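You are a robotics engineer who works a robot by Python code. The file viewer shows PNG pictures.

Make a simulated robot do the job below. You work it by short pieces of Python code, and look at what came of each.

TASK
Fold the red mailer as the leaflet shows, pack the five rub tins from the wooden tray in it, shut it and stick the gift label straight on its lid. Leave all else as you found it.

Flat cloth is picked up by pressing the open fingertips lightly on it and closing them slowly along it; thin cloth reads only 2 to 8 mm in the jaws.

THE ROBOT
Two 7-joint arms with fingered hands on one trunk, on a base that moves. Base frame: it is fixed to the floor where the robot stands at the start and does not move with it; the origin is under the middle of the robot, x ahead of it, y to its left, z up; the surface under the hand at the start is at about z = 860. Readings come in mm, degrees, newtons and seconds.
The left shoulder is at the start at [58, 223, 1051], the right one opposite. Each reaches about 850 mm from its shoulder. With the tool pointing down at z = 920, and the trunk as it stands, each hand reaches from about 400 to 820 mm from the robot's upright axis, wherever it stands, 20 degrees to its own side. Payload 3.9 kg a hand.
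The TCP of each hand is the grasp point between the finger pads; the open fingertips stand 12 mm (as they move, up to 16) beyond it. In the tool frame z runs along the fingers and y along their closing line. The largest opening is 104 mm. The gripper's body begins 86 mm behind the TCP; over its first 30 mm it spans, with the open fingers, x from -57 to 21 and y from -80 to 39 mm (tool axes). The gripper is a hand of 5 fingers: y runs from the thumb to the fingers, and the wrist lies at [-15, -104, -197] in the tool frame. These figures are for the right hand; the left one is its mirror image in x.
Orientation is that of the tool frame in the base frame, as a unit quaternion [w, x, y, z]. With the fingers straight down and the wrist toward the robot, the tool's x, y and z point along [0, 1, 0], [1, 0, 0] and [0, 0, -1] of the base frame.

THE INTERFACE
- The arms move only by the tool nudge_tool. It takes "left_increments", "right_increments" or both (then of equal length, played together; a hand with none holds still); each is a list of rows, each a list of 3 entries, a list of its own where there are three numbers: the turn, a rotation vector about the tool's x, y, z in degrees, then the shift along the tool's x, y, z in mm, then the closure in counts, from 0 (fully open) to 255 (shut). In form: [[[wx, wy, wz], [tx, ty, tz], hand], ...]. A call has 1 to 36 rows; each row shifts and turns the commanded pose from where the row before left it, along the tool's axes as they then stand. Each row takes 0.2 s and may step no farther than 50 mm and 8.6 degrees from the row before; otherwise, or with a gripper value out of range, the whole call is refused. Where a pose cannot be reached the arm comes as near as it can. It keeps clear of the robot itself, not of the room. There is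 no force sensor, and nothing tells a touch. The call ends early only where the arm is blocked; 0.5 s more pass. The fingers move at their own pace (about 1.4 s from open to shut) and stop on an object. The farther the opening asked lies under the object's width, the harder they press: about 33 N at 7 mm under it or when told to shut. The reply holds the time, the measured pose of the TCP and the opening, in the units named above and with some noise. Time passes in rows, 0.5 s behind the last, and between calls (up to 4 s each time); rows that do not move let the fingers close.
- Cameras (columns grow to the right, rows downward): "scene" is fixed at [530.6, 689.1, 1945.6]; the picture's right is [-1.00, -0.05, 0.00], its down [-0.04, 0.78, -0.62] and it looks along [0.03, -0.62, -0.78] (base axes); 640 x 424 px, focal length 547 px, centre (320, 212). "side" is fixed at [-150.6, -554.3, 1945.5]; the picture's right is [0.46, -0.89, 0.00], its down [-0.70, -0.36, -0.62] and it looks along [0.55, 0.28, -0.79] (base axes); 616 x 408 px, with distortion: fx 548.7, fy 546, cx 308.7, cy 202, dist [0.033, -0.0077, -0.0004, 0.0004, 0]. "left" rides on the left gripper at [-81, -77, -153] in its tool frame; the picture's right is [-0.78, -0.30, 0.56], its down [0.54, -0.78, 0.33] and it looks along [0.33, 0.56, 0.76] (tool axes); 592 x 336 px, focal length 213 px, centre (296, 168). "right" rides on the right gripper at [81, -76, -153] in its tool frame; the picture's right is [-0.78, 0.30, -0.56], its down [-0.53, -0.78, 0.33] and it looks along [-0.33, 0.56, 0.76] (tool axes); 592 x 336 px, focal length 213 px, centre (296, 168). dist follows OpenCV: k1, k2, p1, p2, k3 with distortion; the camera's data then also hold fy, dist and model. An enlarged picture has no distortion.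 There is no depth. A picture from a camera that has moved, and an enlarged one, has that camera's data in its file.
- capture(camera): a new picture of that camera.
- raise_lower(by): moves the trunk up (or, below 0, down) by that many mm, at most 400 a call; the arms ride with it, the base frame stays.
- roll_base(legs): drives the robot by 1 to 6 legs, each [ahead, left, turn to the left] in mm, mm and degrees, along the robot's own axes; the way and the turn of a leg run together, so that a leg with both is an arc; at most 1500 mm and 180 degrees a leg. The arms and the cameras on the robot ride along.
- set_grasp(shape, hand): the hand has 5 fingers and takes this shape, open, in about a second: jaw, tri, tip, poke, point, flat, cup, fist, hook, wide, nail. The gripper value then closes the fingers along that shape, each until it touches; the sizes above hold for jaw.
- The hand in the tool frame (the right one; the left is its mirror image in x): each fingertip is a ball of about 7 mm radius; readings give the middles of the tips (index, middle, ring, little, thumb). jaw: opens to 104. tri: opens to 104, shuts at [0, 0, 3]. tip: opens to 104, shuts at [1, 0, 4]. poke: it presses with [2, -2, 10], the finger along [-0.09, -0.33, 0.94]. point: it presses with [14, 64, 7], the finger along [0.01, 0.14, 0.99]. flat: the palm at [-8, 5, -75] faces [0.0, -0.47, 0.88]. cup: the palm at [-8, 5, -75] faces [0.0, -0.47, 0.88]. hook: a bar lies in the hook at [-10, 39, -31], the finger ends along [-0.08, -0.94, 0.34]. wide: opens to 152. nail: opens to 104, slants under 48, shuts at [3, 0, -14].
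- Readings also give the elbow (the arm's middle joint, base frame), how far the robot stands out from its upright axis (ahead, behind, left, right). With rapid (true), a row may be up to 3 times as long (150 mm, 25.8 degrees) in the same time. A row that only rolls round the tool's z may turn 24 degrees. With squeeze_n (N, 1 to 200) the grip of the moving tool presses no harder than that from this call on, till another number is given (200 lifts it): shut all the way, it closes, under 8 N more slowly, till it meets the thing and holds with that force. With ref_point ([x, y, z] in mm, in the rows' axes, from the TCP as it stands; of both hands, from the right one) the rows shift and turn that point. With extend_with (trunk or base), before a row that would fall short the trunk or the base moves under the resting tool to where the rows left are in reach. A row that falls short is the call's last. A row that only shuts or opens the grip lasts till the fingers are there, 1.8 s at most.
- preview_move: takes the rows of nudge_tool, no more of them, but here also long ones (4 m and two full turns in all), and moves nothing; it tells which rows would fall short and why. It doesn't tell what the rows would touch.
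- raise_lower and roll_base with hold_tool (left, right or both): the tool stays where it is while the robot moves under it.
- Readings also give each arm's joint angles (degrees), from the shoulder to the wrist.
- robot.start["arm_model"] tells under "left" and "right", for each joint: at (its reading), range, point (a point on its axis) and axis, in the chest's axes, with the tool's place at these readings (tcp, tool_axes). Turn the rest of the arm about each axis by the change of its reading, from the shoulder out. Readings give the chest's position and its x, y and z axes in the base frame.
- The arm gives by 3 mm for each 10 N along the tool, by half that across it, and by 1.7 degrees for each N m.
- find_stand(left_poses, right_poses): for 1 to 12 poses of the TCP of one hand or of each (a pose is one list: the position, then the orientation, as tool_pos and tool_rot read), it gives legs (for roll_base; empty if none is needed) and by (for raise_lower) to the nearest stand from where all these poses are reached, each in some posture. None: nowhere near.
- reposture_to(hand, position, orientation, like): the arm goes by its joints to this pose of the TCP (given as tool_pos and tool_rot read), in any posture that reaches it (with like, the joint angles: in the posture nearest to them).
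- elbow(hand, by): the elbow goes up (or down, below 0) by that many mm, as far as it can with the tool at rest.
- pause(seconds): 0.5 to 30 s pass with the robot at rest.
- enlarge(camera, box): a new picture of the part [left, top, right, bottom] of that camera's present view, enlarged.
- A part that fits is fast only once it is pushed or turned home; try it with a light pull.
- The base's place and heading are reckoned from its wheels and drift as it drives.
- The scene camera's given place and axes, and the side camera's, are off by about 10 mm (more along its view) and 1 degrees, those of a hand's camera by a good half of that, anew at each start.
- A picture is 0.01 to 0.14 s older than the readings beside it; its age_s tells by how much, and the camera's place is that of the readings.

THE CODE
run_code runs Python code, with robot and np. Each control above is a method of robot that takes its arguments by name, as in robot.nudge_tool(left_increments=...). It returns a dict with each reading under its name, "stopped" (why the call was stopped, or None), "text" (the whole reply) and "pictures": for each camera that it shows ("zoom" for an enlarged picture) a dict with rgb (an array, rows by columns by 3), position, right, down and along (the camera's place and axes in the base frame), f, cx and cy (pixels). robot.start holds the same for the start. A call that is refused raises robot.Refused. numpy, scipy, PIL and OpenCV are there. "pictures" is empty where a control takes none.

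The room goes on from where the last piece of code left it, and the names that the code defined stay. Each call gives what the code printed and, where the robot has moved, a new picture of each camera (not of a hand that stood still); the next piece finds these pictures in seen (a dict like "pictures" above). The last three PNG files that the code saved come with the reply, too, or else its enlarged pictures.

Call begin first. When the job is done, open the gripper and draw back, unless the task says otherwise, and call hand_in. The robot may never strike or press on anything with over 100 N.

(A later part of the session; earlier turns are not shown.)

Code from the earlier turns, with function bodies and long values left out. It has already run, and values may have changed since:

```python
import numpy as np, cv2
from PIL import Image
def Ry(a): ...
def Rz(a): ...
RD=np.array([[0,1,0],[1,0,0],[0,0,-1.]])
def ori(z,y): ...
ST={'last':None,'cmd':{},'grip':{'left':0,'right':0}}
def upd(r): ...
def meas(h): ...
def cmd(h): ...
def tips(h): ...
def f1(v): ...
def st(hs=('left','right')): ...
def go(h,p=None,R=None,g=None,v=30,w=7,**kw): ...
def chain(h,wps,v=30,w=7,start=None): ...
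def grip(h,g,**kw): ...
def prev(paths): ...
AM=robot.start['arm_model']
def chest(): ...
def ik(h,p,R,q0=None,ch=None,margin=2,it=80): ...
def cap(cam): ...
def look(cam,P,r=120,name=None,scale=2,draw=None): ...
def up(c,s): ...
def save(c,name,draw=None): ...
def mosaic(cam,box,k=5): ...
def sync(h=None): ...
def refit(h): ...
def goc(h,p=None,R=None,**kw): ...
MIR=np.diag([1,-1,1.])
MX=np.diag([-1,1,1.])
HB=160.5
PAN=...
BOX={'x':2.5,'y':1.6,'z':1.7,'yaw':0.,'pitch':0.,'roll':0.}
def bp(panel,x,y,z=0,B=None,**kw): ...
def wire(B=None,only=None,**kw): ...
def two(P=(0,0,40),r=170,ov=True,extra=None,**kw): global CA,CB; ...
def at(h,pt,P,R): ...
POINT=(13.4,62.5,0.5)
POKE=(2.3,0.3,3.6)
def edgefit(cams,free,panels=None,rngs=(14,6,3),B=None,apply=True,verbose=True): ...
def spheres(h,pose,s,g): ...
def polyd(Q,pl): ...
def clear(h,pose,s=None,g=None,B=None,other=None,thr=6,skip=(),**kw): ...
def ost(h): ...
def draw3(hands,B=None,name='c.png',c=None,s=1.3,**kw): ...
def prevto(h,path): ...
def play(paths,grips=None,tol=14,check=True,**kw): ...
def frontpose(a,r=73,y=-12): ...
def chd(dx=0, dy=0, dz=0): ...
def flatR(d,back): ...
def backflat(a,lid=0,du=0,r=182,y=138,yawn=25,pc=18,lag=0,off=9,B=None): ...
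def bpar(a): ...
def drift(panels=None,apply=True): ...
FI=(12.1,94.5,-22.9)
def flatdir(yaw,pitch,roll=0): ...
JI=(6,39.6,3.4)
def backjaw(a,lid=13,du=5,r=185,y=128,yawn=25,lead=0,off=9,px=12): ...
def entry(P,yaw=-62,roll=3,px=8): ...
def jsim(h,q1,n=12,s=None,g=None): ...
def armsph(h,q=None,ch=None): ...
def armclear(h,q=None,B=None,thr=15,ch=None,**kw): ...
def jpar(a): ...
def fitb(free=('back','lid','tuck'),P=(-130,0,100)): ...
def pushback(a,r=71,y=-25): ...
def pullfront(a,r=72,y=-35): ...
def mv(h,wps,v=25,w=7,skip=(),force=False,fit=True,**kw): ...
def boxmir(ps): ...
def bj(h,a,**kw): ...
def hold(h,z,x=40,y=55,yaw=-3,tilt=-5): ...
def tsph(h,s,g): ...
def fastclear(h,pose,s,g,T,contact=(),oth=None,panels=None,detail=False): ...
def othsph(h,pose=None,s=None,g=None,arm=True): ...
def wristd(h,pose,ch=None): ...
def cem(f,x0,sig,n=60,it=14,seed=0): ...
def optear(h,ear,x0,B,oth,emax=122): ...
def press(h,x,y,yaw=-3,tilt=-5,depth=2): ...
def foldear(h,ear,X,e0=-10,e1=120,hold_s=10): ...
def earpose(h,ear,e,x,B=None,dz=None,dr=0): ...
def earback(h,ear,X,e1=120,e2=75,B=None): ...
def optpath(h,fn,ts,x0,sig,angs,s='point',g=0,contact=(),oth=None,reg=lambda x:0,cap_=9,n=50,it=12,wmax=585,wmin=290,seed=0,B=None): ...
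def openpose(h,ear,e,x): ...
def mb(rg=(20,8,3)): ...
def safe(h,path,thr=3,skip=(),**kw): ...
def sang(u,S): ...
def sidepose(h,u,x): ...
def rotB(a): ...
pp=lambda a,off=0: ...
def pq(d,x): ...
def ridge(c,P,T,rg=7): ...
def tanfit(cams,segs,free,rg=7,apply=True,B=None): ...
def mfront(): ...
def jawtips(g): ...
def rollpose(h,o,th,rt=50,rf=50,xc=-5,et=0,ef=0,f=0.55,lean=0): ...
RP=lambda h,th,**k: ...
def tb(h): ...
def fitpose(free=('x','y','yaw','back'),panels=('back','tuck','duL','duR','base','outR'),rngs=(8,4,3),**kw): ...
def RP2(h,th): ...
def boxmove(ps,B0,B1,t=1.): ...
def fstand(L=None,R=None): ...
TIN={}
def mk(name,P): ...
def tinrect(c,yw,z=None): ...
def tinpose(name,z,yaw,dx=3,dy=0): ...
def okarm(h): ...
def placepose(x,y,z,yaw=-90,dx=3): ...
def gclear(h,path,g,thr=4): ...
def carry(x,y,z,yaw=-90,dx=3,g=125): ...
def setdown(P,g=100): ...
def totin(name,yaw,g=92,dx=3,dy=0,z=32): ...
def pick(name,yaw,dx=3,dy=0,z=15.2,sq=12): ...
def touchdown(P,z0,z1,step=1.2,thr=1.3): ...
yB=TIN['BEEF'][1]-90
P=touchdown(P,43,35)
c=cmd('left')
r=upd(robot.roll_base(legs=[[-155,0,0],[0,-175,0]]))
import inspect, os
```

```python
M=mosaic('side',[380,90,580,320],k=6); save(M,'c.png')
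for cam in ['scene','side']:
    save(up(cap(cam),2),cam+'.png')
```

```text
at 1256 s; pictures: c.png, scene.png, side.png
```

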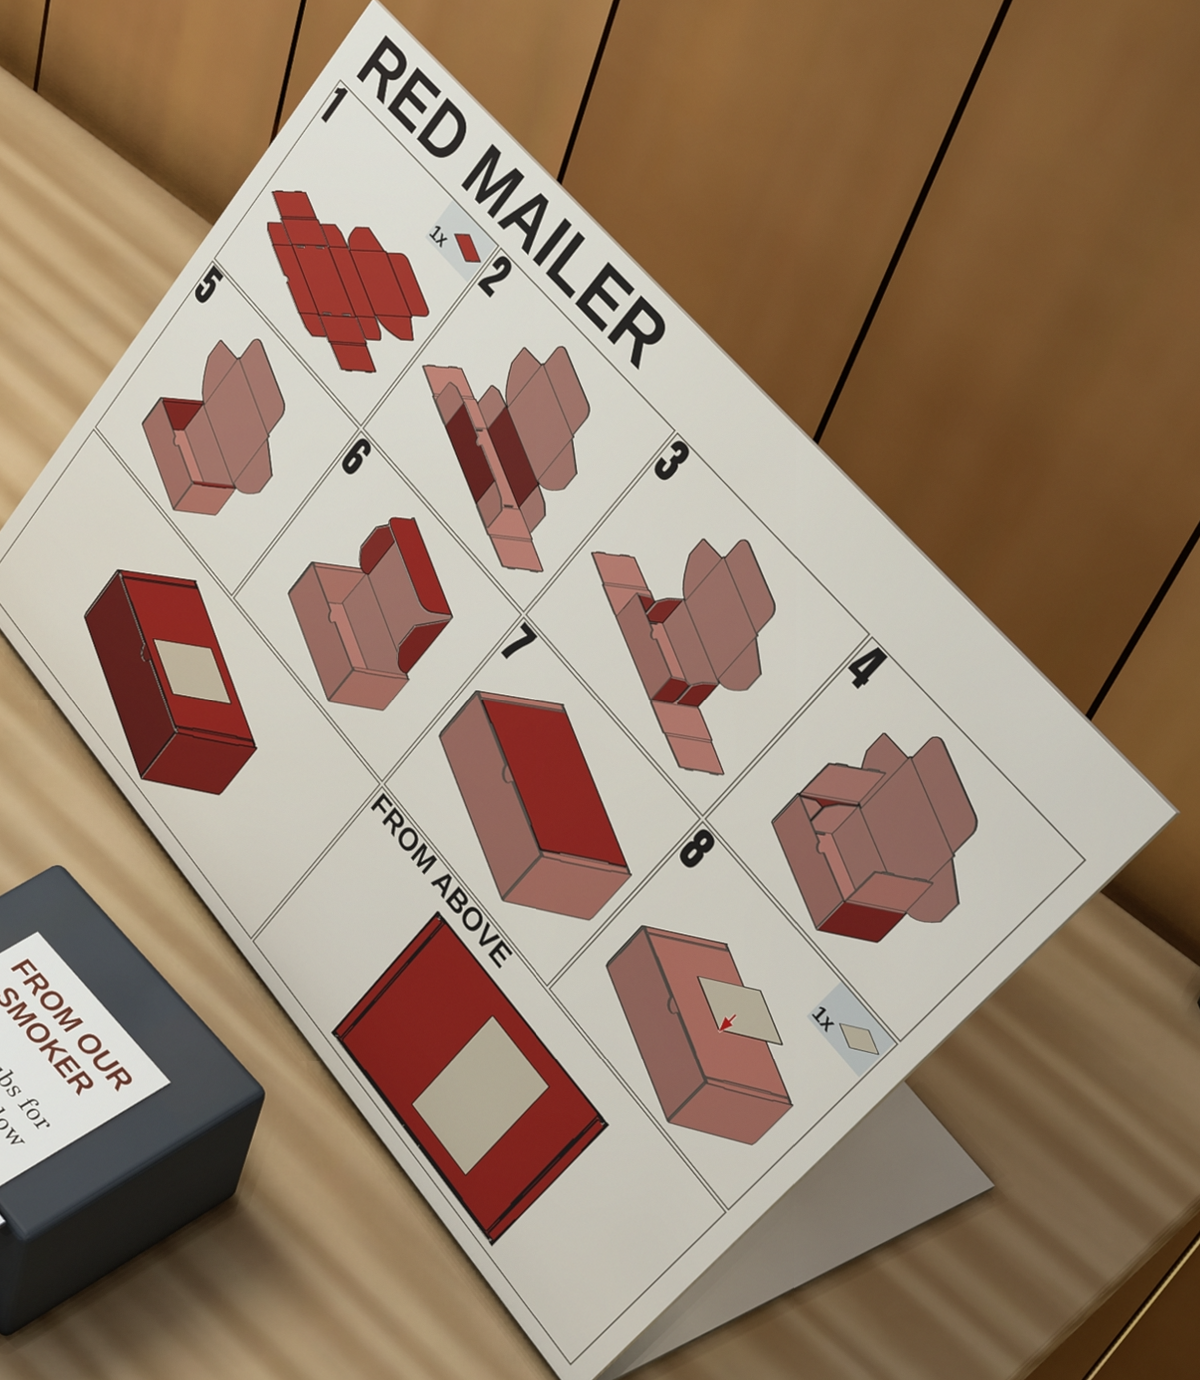

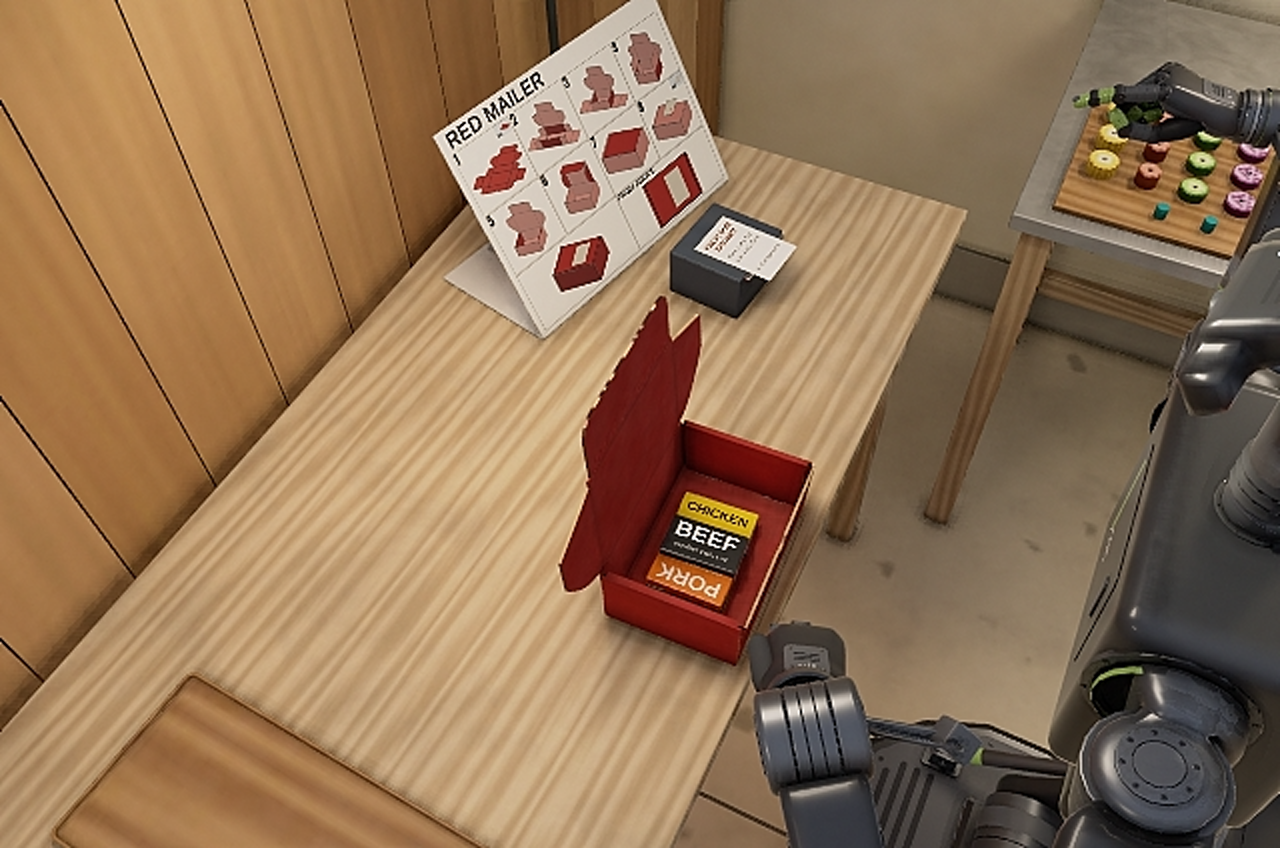

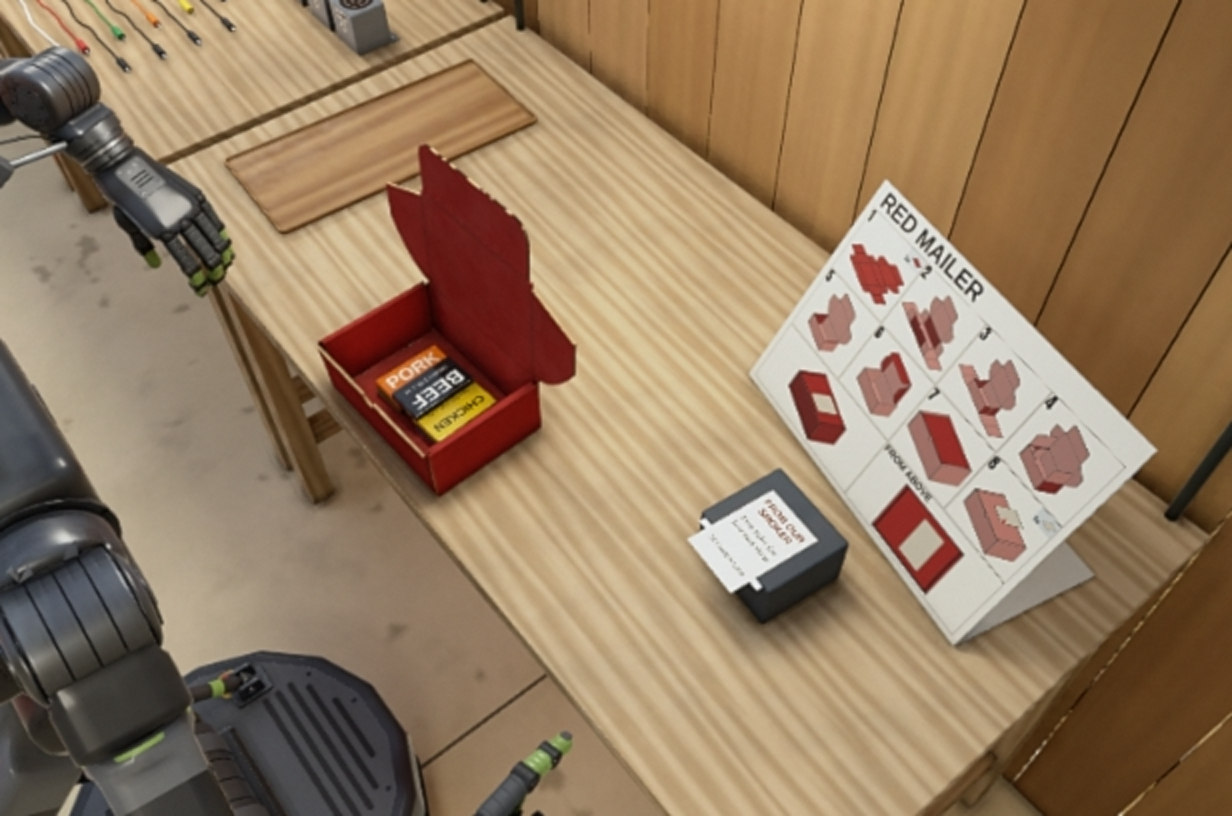

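```python
src=np.float32([(437,912),(608,1125),(493,1245),(332,1032)])
s=4; Wd,Hd=228,156
dst=np.float32([(0,0),(Wd*s,0),(Wd*s,Hd*s),(0,Hd*s)])+40
Hm=cv2.getPerspectiveTransform(src,dst)
im=cv2.warpPerspective(M['rgb'],Hm,(Wd*s+80,Hd*s+80),flags=cv2.INTER_CUBIC); Image.fromarray(im).save('c.png')
g=im[...,1].astype(float); sub=g[60:-60,100:-100]>120
ys,xs=np.nonzero(sub); print('label px',np.percentile(xs,[0.3,99.7])+100,np.percentile(ys,[0.3,99.7])+60,'centre mm',(xs.mean()+100-40)/s-Wd/2,(ys.mean()+60-40)/s-Hd/2)
print(JI,POINT,POKE,FI, AM['left']['range'])
```

```text
label px [425. 721.] [126. 580.] centre mm 19.31210566953453 0.2118115302595811
(6, 39.6, 3.4) (13.4, 62.5, 0.5) (2.3, 0.3, 3.6) (12.1, 94.5, -22.9) [[-66.0, 170.0], [-23.0, 147.0], [-147.0, 147.0], [2.0, 144.0], [-164.0, 164.0], [-115.0, 115.0], [-172.0, 172.0]]
at 1256 s; pictures: c.png
```

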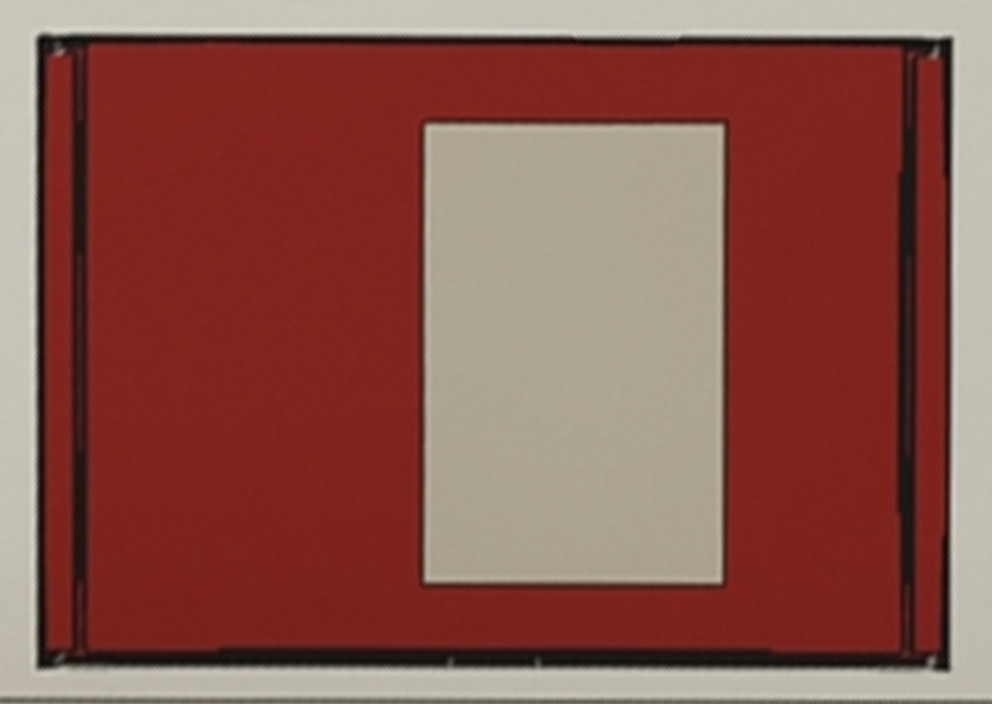

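```python
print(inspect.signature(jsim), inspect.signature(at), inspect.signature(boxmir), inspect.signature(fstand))
R0h=ori((0,-1,0),(1,0,0))
FKN=[0,55,115]
def fang(ph,S='L'): return {'du'+S:ph,'back':np.interp(ph,[0,20],[89,91]),'lid':np.interp(ph,[0,25],[-1,1])}
def flappose(h,ph,x,g=150,r=38,w=42,off=8.4,A=None):
    S='L' if h=='left' else 'R'; s=1 if h=='left' else -1; I=lambda v:np.interp(ph,FKN,v)
    R=Rz(I(x[0:3]))@R0h@Ry(I(x[3:6]))@Rz(I(x[6:9]))
    if s<0: R=MIR@R@MX
    R=Rz(BOX['yaw'])@R
    return at(h,jawtips(g)[0],bp('du'+S,HB+r,s*(103+w),-off,**(A or fang(ph,S))),R)
HR=hold('right',38,x=-12,y=-2,yaw=70,tilt=-10)
print(clear('right',HR,'point',0,thr=15),wristd('right',HR),ik('right',*HR))
oth=othsph('right',HR,'point',0)
for g in (120,160):
    X=optpath('left',lambda t,x:flappose('left',t,x,g),[0,20,40,60,80,100,115],[5,35,70,35,35,35,0,0,0],[8,8,10,8,8,8,8,8,8],fang,s='jaw',g=g,contact=[('duL',['i3'])],oth=oth,cap_=8,
      reg=lambda x:0.02*np.abs(x[6:9]).sum()+0.02*abs(x[2]-70)+0.02*abs(x[0])+0.02*np.abs(np.diff(x[3:6])).sum())
    globals()['XF%d'%g]=X
```

```text
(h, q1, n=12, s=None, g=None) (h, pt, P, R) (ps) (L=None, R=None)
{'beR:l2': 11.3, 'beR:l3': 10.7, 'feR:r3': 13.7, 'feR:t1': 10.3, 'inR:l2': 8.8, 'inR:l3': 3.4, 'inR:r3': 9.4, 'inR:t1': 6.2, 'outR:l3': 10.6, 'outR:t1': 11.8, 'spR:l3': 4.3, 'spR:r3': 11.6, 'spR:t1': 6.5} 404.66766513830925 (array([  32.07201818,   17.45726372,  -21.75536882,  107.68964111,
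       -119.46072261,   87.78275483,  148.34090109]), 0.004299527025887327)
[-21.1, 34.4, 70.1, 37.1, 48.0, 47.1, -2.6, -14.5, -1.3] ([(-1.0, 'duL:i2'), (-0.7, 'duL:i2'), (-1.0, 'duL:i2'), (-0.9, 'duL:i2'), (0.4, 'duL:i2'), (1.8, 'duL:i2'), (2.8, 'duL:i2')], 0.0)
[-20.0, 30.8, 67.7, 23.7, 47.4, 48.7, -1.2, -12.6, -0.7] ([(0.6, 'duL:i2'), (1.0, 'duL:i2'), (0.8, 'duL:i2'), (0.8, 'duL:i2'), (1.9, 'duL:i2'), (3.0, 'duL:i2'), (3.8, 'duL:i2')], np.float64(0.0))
at 1256 s; pictures: none, as the robot has not moved
```

```python
for (x,y,yaw,tilt) in [(-12,10,70,-10),(-12,12,60,-5),(-15,12,50,0),(-10,15,60,0),(-10,15,80,0)]:
    H_=hold('right',38,x=x,y=y,yaw=yaw,tilt=tilt); c=clear('right',H_,'point',0,thr=15); q,e=ik('right',*H_)
    print(x,y,yaw,tilt,min(c.values()) if c else 99,min(c,key=c.get) if c else '',f1(q),round(e,1))
HR=hold('right',38,x=-10,y=12,yaw=60,tilt=0); oth=othsph('right',HR,'point',0)
for g in (130,170):
    X=optpath('left',lambda t,x:flappose('left',t,x,g),[0,20,40,60,80,100,115],[-15,28,65,35,40,40,0,0,0],[4,8,10,8,8,8,8,8,8],fang,s='jaw',g=g,contact=[('duL',['i3','i2'])],oth=oth,cap_=8,
      reg=lambda x:0.02*np.abs(x[6:9]).sum()+0.05*abs(x[2]-65)+0.2*abs(x[0]+15)+0.1*abs(x[1]-28)+0.02*np.abs(np.diff(x[3:6])).sum())
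    globals()['XF%d'%g]=X
    q=None
    for ph in [0,30,60,90,115]:
        q,e=ik('left',*flappose('left',ph,X,g),q0=q); print(ph,f1(q),round(e,1),armclear('left',q,thr=30,duL=ph),clear('left',flappose('left',ph,X,g),'jaw',g,thr=5,**fang(ph)))
draw3([('left',flappose('left',115,XF170,170),'jaw',170),('right',HR,'point',0)],**fang(115))
```

```text
-12 10 70 -10 99  [32.4, 16.1, -22.9, 107.6, -120.9, 87.6, 149.2] 0.0
-12 12 60 -5 13.9 front:t1 [33.3, 16.8, -27.6, 113.7, -130.2, 89.6, 164.7] 0.2
-15 12 50 0 5.7 front:t1 [29.9, 6.1, -23.6, 117.9, -146.3, 102.6, 169.7] 0.0
-10 15 60 0 99  [37.8, 15.4, -30.4, 111.4, -131.1, 94.5, 167.4] 0.0
-10 15 80 0 99  [46.5, 18.1, -35.0, 98.2, -114.1, 91.9, 147.5] 0.0
[-15.4, 27.2, 66.7, 28.2, 58.5, 51.5, 10.4, 0.6, -2.8] ([(4.5, 'duL:i1'), (4.5, 'duL:m3'), (5.2, 'duL:i1'), (5.0, 'duL:i1'), (7.2, 'duL:m3'), (8.0, 'duL:m3'), (8.5, 'duL:m3')], 0.0)
0 [59.6, 61.0, -66.2, 90.1, 145.2, -38.5, -13.5] 0.0 {} {'duL:i1': 4.5, 'duL:i2': -1.3, 'duL:i3': -1.4, 'duL:m3': 4.6}
30 [87.7, 70.2, -96.7, 123.0, 47.6, -29.1, 97.8] 0.2 {} {'duL:i2': -0.2, 'duL:i3': -1.4, 'duL:m3': 4.9}
60 [89.2, 52.2, -90.9, 132.7, 39.0, -80.9, 129.2] 0.0 {} {'duL:i2': -0.3, 'duL:i3': -1.4}
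90 [86.7, 35.5, -89.8, 130.2, 37.3, -106.0, 154.1] 0.1 {} {'duL:i2': 1.4, 'duL:i3': -1.3}
115 [90.2, 24.7, -92.9, 120.5, 44.1, -113.0, 170.0] 15.6 {} {'duL:i2': 2.9, 'duL:i3': -1.2}
[-17.5, 26.6, 65.1, 36.3, 58.4, 54.4, 13.0, 6.3, -3.2] ([(6.0, 'duL:i1'), (6.0, 'duL:m3'), (6.8, 'duL:m3'), (7.6, 'duL:m3'), (8.2, 'duL:m3'), (8.7, 'duL:m3'), (9.1, 'duL:m3')], 0.0)
0 [63.4, 58.9, -66.1, 88.1, 135.6, -42.6, -11.0] 0.0 {} {'duL:i2': -0.1, 'duL:i3': -1.4}
30 [82.3, 69.3, -89.0, 120.0, 56.1, -30.1, 82.2] 0.0 {} {'duL:i2': 0.9, 'duL:i3': -1.4}
60 [81.8, 55.0, -83.7, 132.2, 36.0, -77.4, 119.6] 0.0 {} {'duL:i2': 0.9, 'duL:i3': -1.3}
90 [80.6, 37.4, -82.9, 130.2, 33.8, -106.6, 144.6] 0.1 {} {'duL:i2': 2.3, 'duL:i3': -1.2}
115 [92.2, 24.8, -94.0, 120.1, 47.5, -113.0, 170.0] 6.6 {} {'duL:i2': 3.5, 'duL:i3': -1.2}
at 1256 s; pictures: c.png
```

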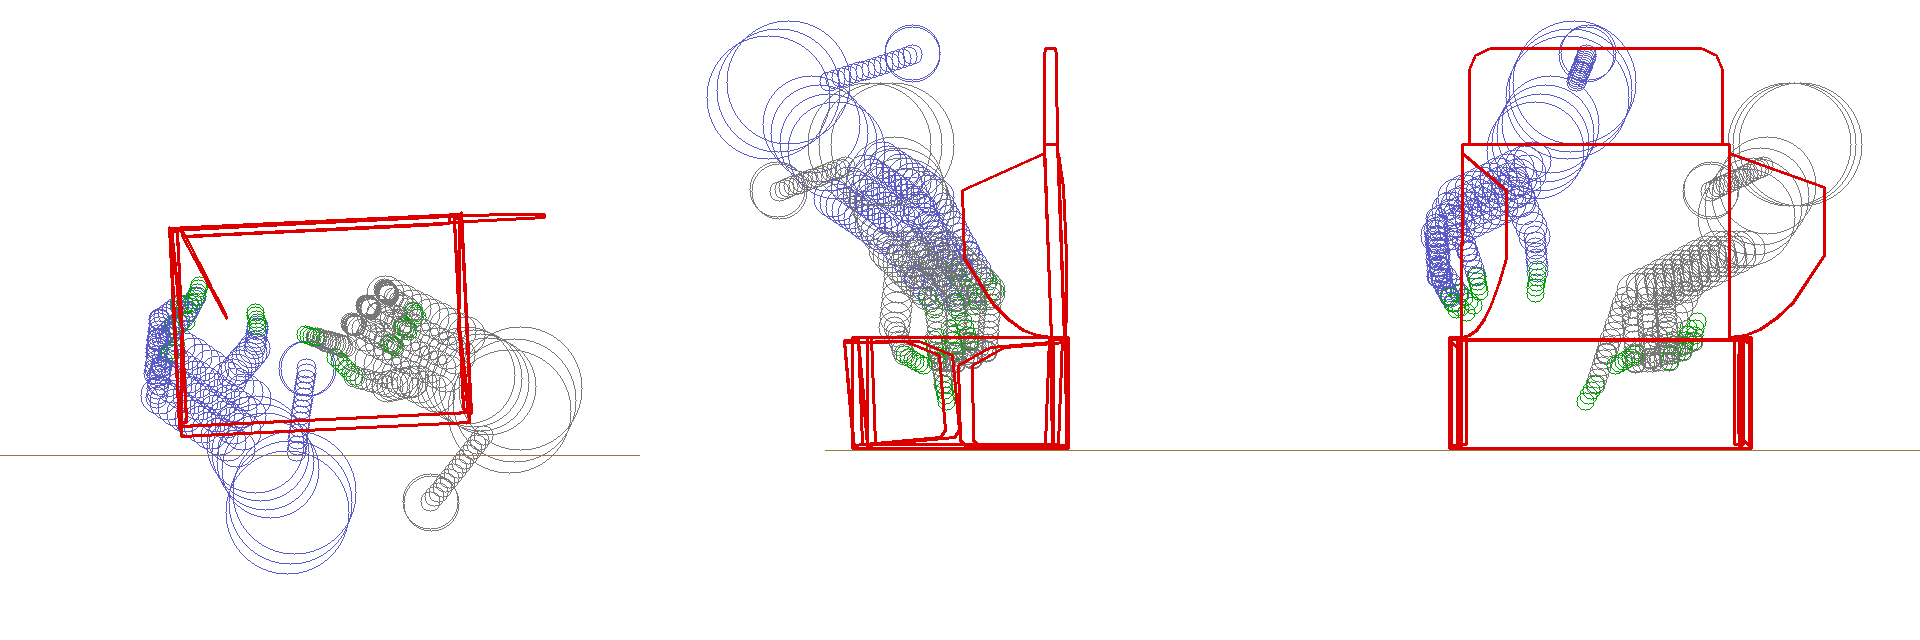

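```python
HR=hold('right',38,x=-10,y=10,yaw=75,tilt=-5); oth=othsph('right',HR,'point',0)
for X,g in [([-15,22,52,28,30,32,4,4,0],120),([-15,22,58,20,22,22,4,4,0],120),([-15,20,48,35,35,35,4,4,0],100)]:
    q=None; print(X)
    for ph in [0,30,60,90,115]:
        ps=flappose('left',ph,X,g,r=42,w=44)
        q,e=ik('left',*ps,q0=q); print(ph,f1(q),round(e,1),armclear('left',q,thr=30,duL=ph),clear('left',ps,'jaw',g,other=(HR,'point',0),thr=5,**fang(ph)))
```

```text
[-15, 22, 52, 28, 30, 32, 4, 4, 0]
0 [62.0, 63.1, -67.9, 93.7, 138.7, -36.2, -0.6] 0.0 {} {'duL:i1': 3.3, 'duL:i2': -1.8, 'duL:i3': -1.5, 'duL:m3': 2.6}
30 [119.0, 65.2, -143.5, 119.0, 123.2, 12.4, 34.4] 0.0 {} {'duL:i2': 0.9, 'duL:i3': -1.4, 'duL:m3': 2.9}
60 [116.6, 57.2, -145.0, 134.7, 162.0, 48.7, 5.7] 7.0 {} {'duL:i2': 3.1, 'duL:i3': -1.3, 'duL:m3': 4.3}
90 [0.3, -21.0, -8.0, 139.8, 162.0, 72.4, -129.1] 24.2 {} {'duL:i3': -1.1}
115 [2.5, -21.0, -20.7, 135.3, 145.0, 73.9, -107.4] 0.0 {} {'duL:i3': -1.0, 'inL:r3': 4.9, 'outL:l3': 1.0, 'spL:l3': 0.7, 'spL:r3': 4.2}
[-15, 22, 58, 20, 22, 22, 4, 4, 0]
0 [57.9, 61.9, -66.4, 90.7, 151.5, -37.2, -9.7] 0.0 {} {'duL:i2': -1.5, 'duL:i3': -1.5, 'duL:m3': 1.8}
30 [67.2, 73.2, -86.4, 116.7, 145.1, 1.9, 3.2] 0.1 {} {'duL:i2': 1.2, 'duL:i3': -1.4, 'duL:m3': 1.8}
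60 [84.1, 67.7, -110.8, 133.8, 161.1, 44.9, -6.4] 0.1 {} {'duL:i2': 3.5, 'duL:i3': -1.3, 'duL:m3': 2.9}
90 [19.3, 35.2, -42.7, 138.6, 162.0, 73.7, -52.0] 3.6 {} {'duL:i3': -1.2, 'duL:m3': 3.6}
115 [22.8, 17.3, -49.3, 132.6, 144.7, 92.3, -53.0] 0.0 {} {'duL:i3': -1.0, 'duL:m3': 4.2, 'inL:l2': 4.4, 'inL:l3': -3.2, 'inL:r3': 3.2, 'outL:l2': -1.5, 'outL:l3': -5.4, 'outL:r2': 4.7, 'spL:l2': -1.5, 'spL:l3': -7.9, 'spL:r2': 3.7, 'spL:r3': 2.7}
[-15, 20, 48, 35, 35, 35, 4, 4, 0]
0 [65.2, 64.3, -69.1, 97.1, 127.0, -36.3, 8.1] 0.2 {} {'duL:i1': -0.5, 'duL:i2': -2.6, 'duL:i3': -1.8, 'duL:m3': 3.2}
30 [73.4, 73.4, -84.9, 120.5, 59.2, -17.5, 85.5] 0.0 {} {'duL:i2': 0.4, 'duL:i3': -1.4, 'duL:m3': 3.8}
60 [55.3, 67.2, -68.4, 135.7, 16.3, -48.6, 129.1] 0.0 {} {'duL:i2': 2.8, 'duL:i3': -1.3}
90 [54.0, 51.1, -68.8, 140.3, 6.4, -80.9, 138.7] 0.2 {} {'duL:i3': -1.1}
115 [55.0, 35.1, -70.8, 136.5, 0.2, -103.3, 143.2] 0.0 {} {'duL:i3': -0.9, 'outL:l3': 4.9, 'spL:l3': 4.8}
at 1256 s; pictures: none, as the robot has not moved
```

```python
XF=[-18,20,48,36,42,42,12,6,0]; GF=115
def fp(h,ph,**k): return flappose(h,ph,XF,GF,**dict(dict(r=42,w=44),**k))
P0=fp('left',0,off=30,A={'duL':0}); Pa=(P0[0]+[-10,90,30],P0[1])
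path=chain('left',[Pa,P0],v=50,w=8)+[fp('left',ph) for ph in range(0,116,8)]
print(len(path)); t=prev({'left':path[:36]}); print(t[:700])
print(safe('left',chain('left',[Pa,P0],v=8,w=4),g=GF))
for ph in [0,30,60,90,115]: print(ph,clear('left',fp('left',ph),'jaw',GF,other=(HR,'point',0),thr=5,**fang(ph)))
HRa=(HR[0]+[0,0,110],HR[1])
pth=chain('right',[(np.array([-300,-300,220.]),Rz(80)@Ry(-20)@RD),HRa],v=50,w=8); print(len(pth),prevto('right',pth)); print(safe('right',pth))
```

```text
26
every row is in reach
left fingertips at the last pose, as now bent (base frame): [[564.0, 117.0, 985.0], [560.0, 128.0, 973.0], [554.0, 140.0, 964.0], [548.0, 159.0, 960.0], [494.0, 89.0, 981.0]]
{}
0 {'duL:i1': 2.3, 'duL:i2': -1.4, 'duL:i3': -1.4}
30 {'duL:i2': 0.9, 'duL:i3': -1.3}
60 {'duL:i2': 2.6, 'duL:i3': -1.2}
90 {'duL:i3': -1.1}
115 {'duL:i3': -0.9}
17 every row is in reach
{}
at 1256 s; pictures: scene, side
```

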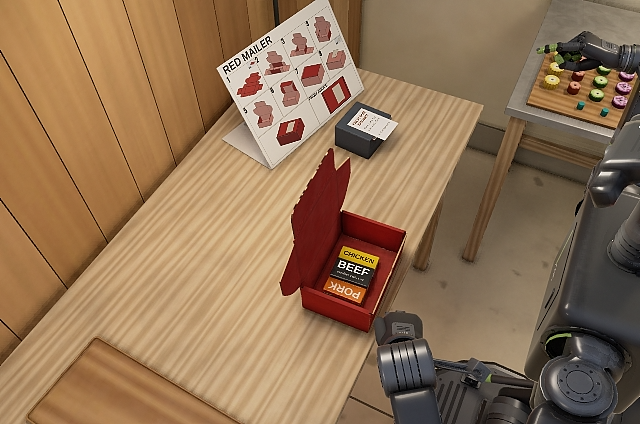

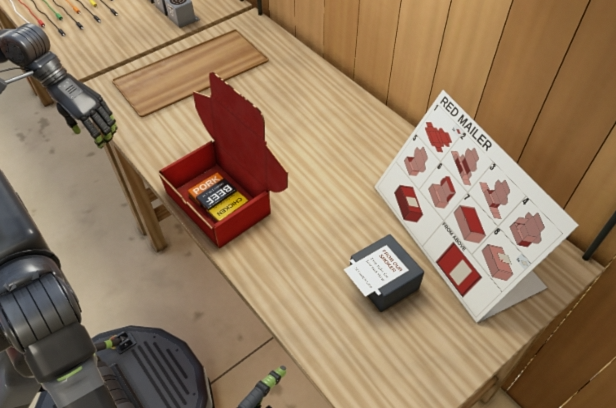

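```python
grip('left',GF); mv('left',[Pa],v=35,w=8); okarm('left')
play({'right':chain('right',[(np.array([-300,-300,220.]),Rz(80)@Ry(-20)@RD),HRa],v=35,w=7)}); refit('right'); goc('right',*HRa); okarm('right'); st()
ex=list(tips('left'))+list(tips('right'))
two(np.array([-80,60,130.]),190,extra=ex)
cl=up(cap('left'),2); cr=up(cap('right'),2); save(cl,'l.png',wire()); save(cr,'r.png',wire())
Image.fromarray(np.vstack([np.array(Image.open('l.png')),np.array(Image.open('r.png'))])).save('c.png'); os.remove('l.png'); os.remove('r.png')
```

```text
left jaw p [-37.4, 270.4, 146.0] err [2.7, -0.3, -1.7] aerr 0.3 z [-0.22, -0.78, -0.59] y [0.91, -0.38, 0.17] w 56.8 q [67, 65, -65, 79, 144, -57, -18] elb [-387, 511, 240]
right point p [-111.8, -44.8, 143.4] err [0.7, 0.2, 0.3] aerr 0.5 z [0.01, 0.08, -1.0] y [0.21, 0.98, 0.08] w 0.0 q [67, 32, -48, 105, -95, 80, 165] elb [-271, -387, 186]
at 1267 s; pictures: scene, right, left, side, a.png, b.png, c.png
```

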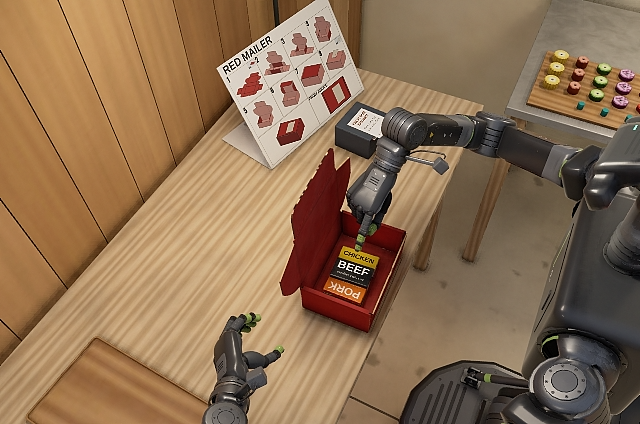

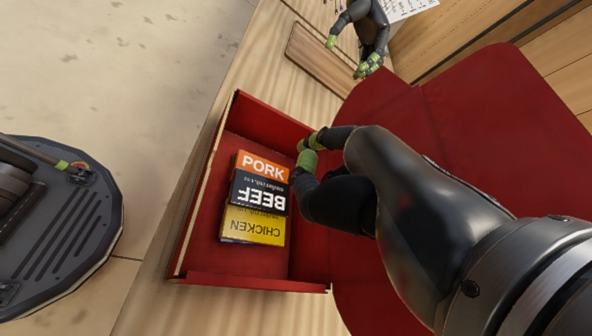

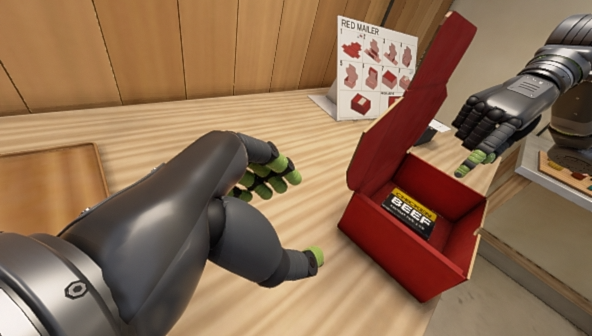

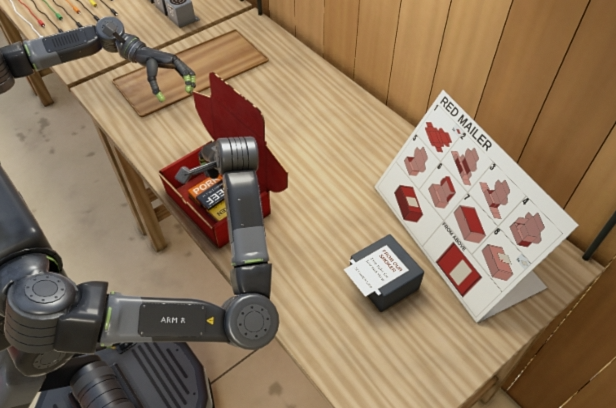

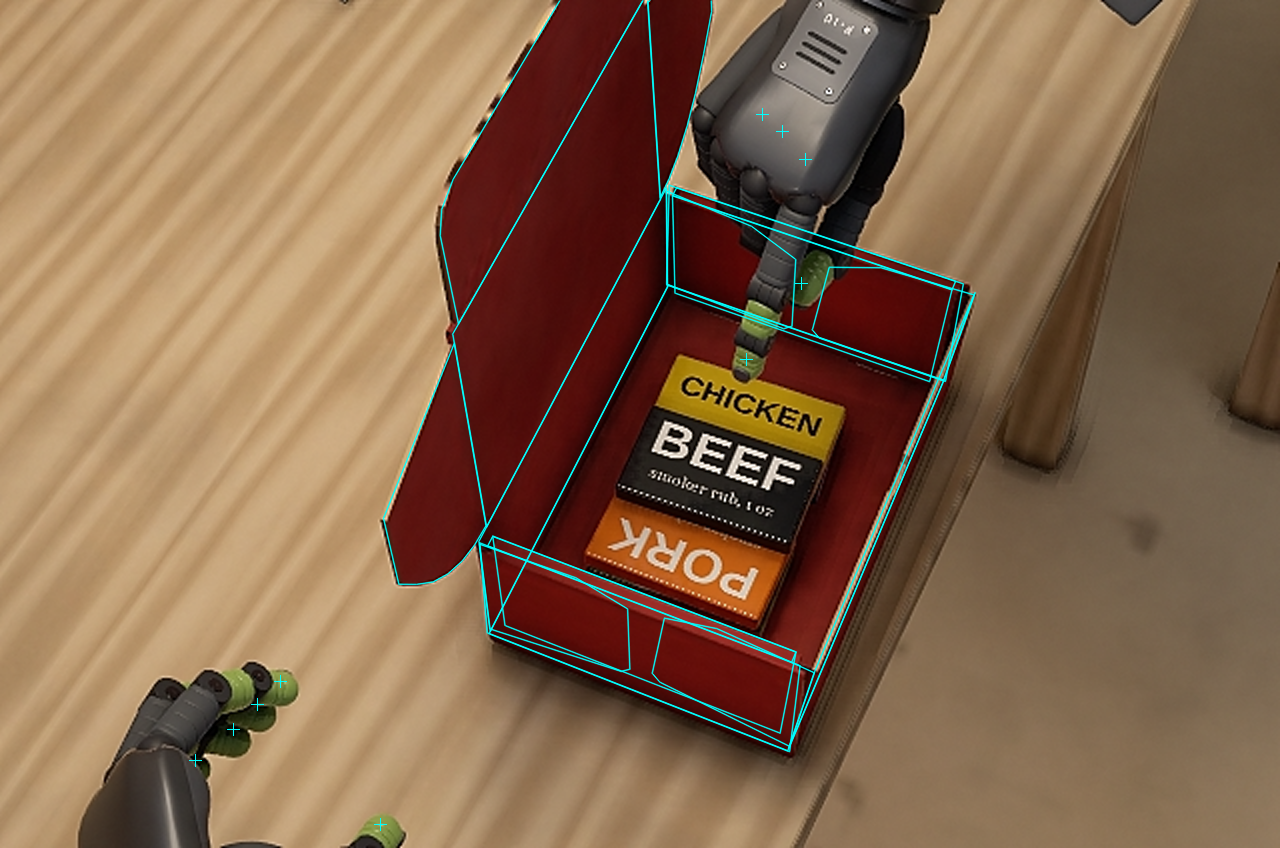

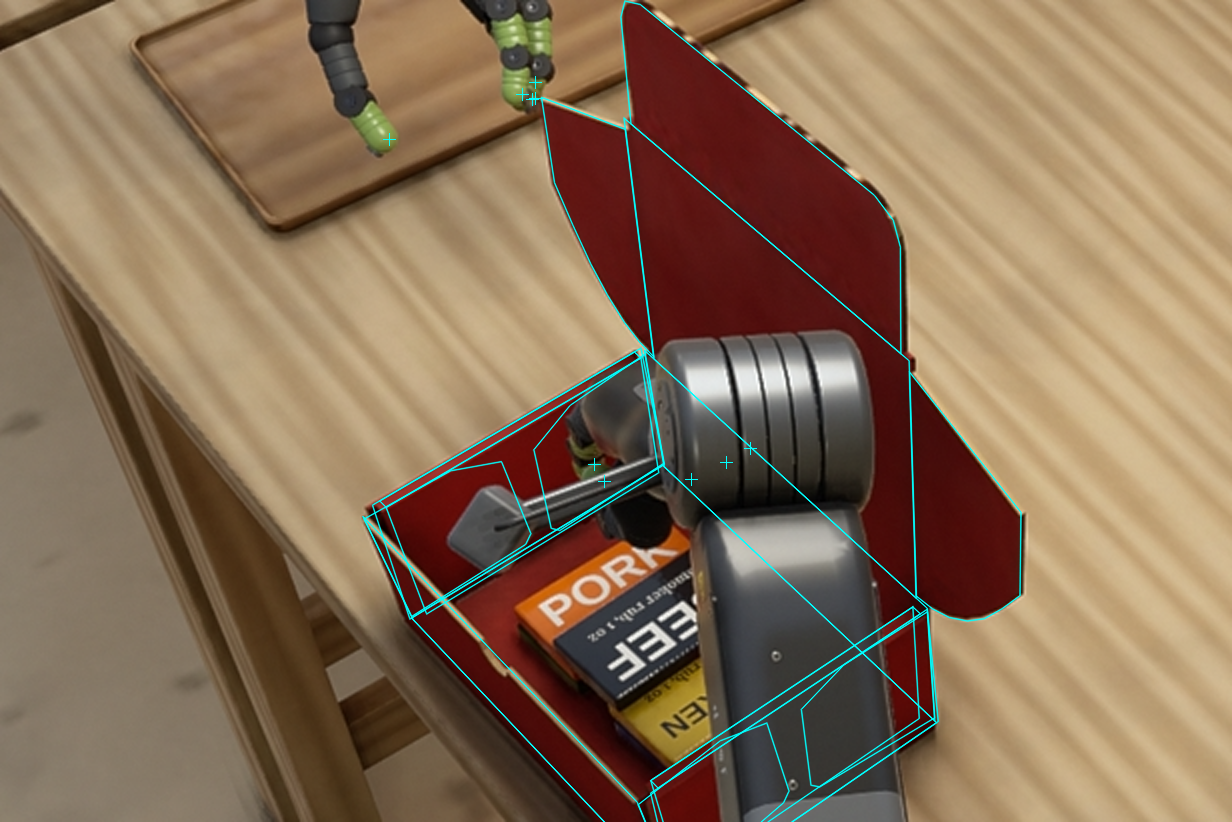

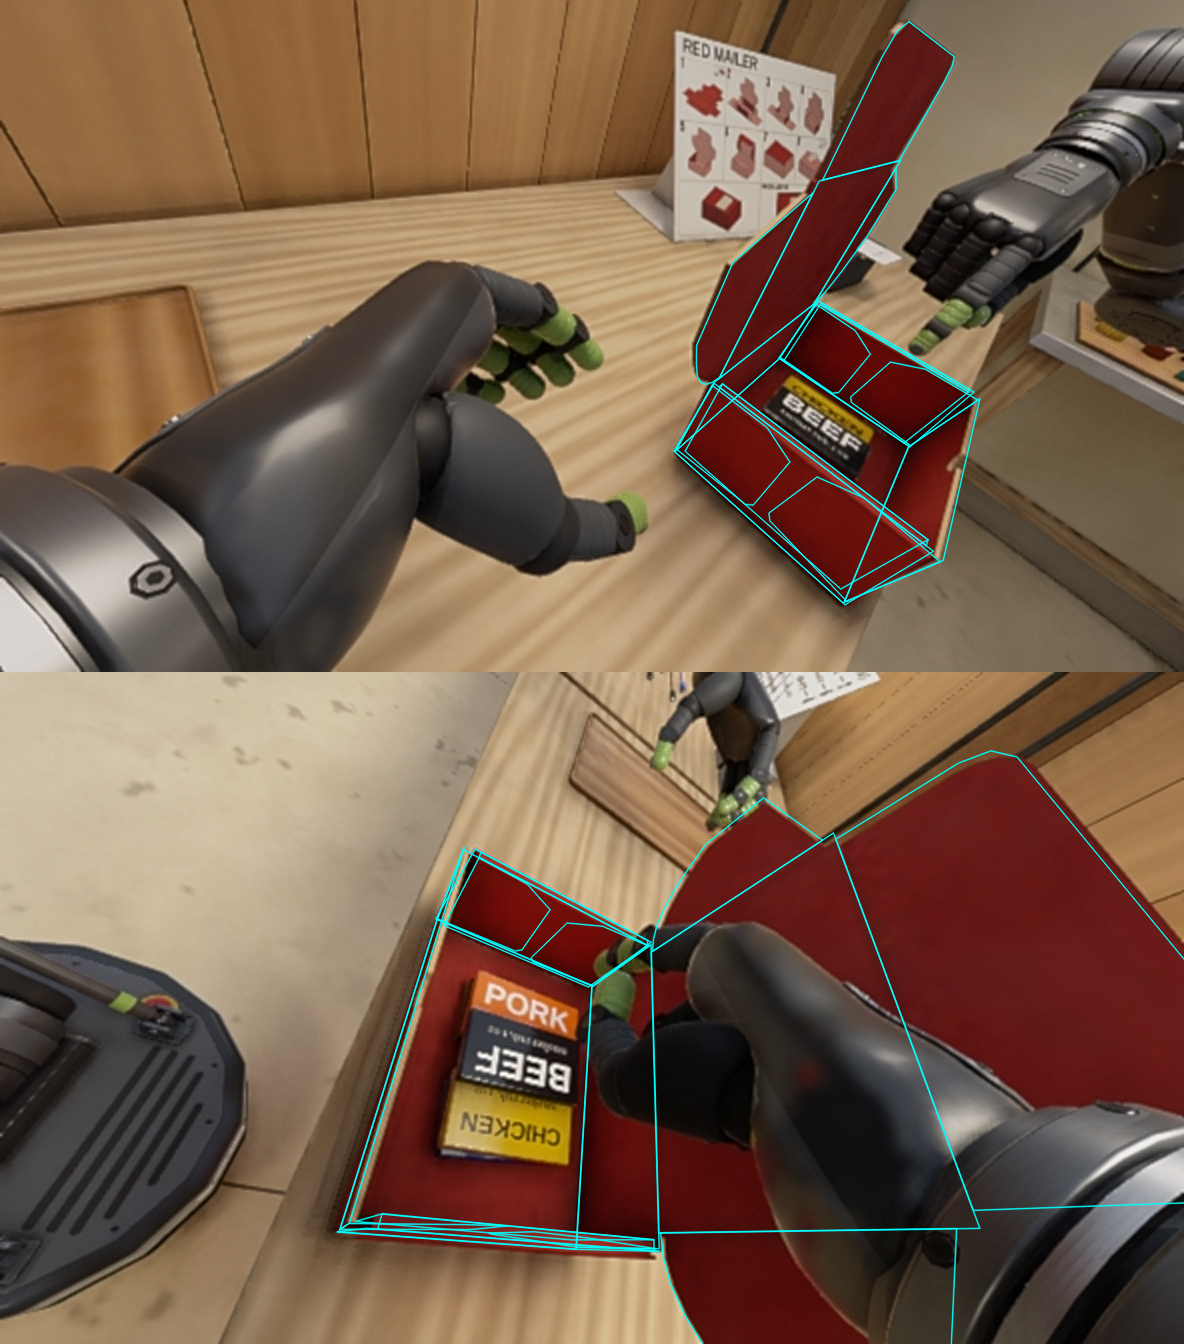

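```python
HK=dict(x=-10,y=10,yaw=75,tilt=-5)
goc('right',*hold('right',60,**HK),v=20); okarm('right')
for z in (47,43,40):
    go('right',*hold('right',z,**HK),v=3); print(z,f1(meas('right')[0]-cmd('right')[0]),f1(tips('right')[0]))
refit('left'); mv('left',[P0],v=20); st(); okarm('left')
ex=list(tips('left'))
two(np.array([-60,90,130.]),150,extra=ex)
```

```text
47 [0.7, -0.2, -1.5] [-112.4, 18.8, 46.1]
43 [-0.1, -0.3, -1.0] [-113.2, 18.7, 42.7]
40 [0.8, -1.7, 1.8] [-112.4, 17.3, 42.5]
left jaw p [-30.9, 179.2, 118.0] err [-1.1, -0.8, 0.5] aerr 0.1 z [-0.22, -0.78, -0.59] y [0.91, -0.38, 0.17] w 56.8 q [66, 58, -68, 86, 137, -44, -11] elb [-360, 491, 223]
right point p [-112.1, -47.1, 36.6] err [0.8, -1.9, 1.5] aerr 0.3 z [0.02, 0.09, -1.0] y [0.21, 0.97, 0.09] w 95.9 q [54, 34, -52, 104, -102, 69, 157] elb [-310, -397, 135]
at 1275 s; pictures: scene, right, left, side, a.png, b.png
```

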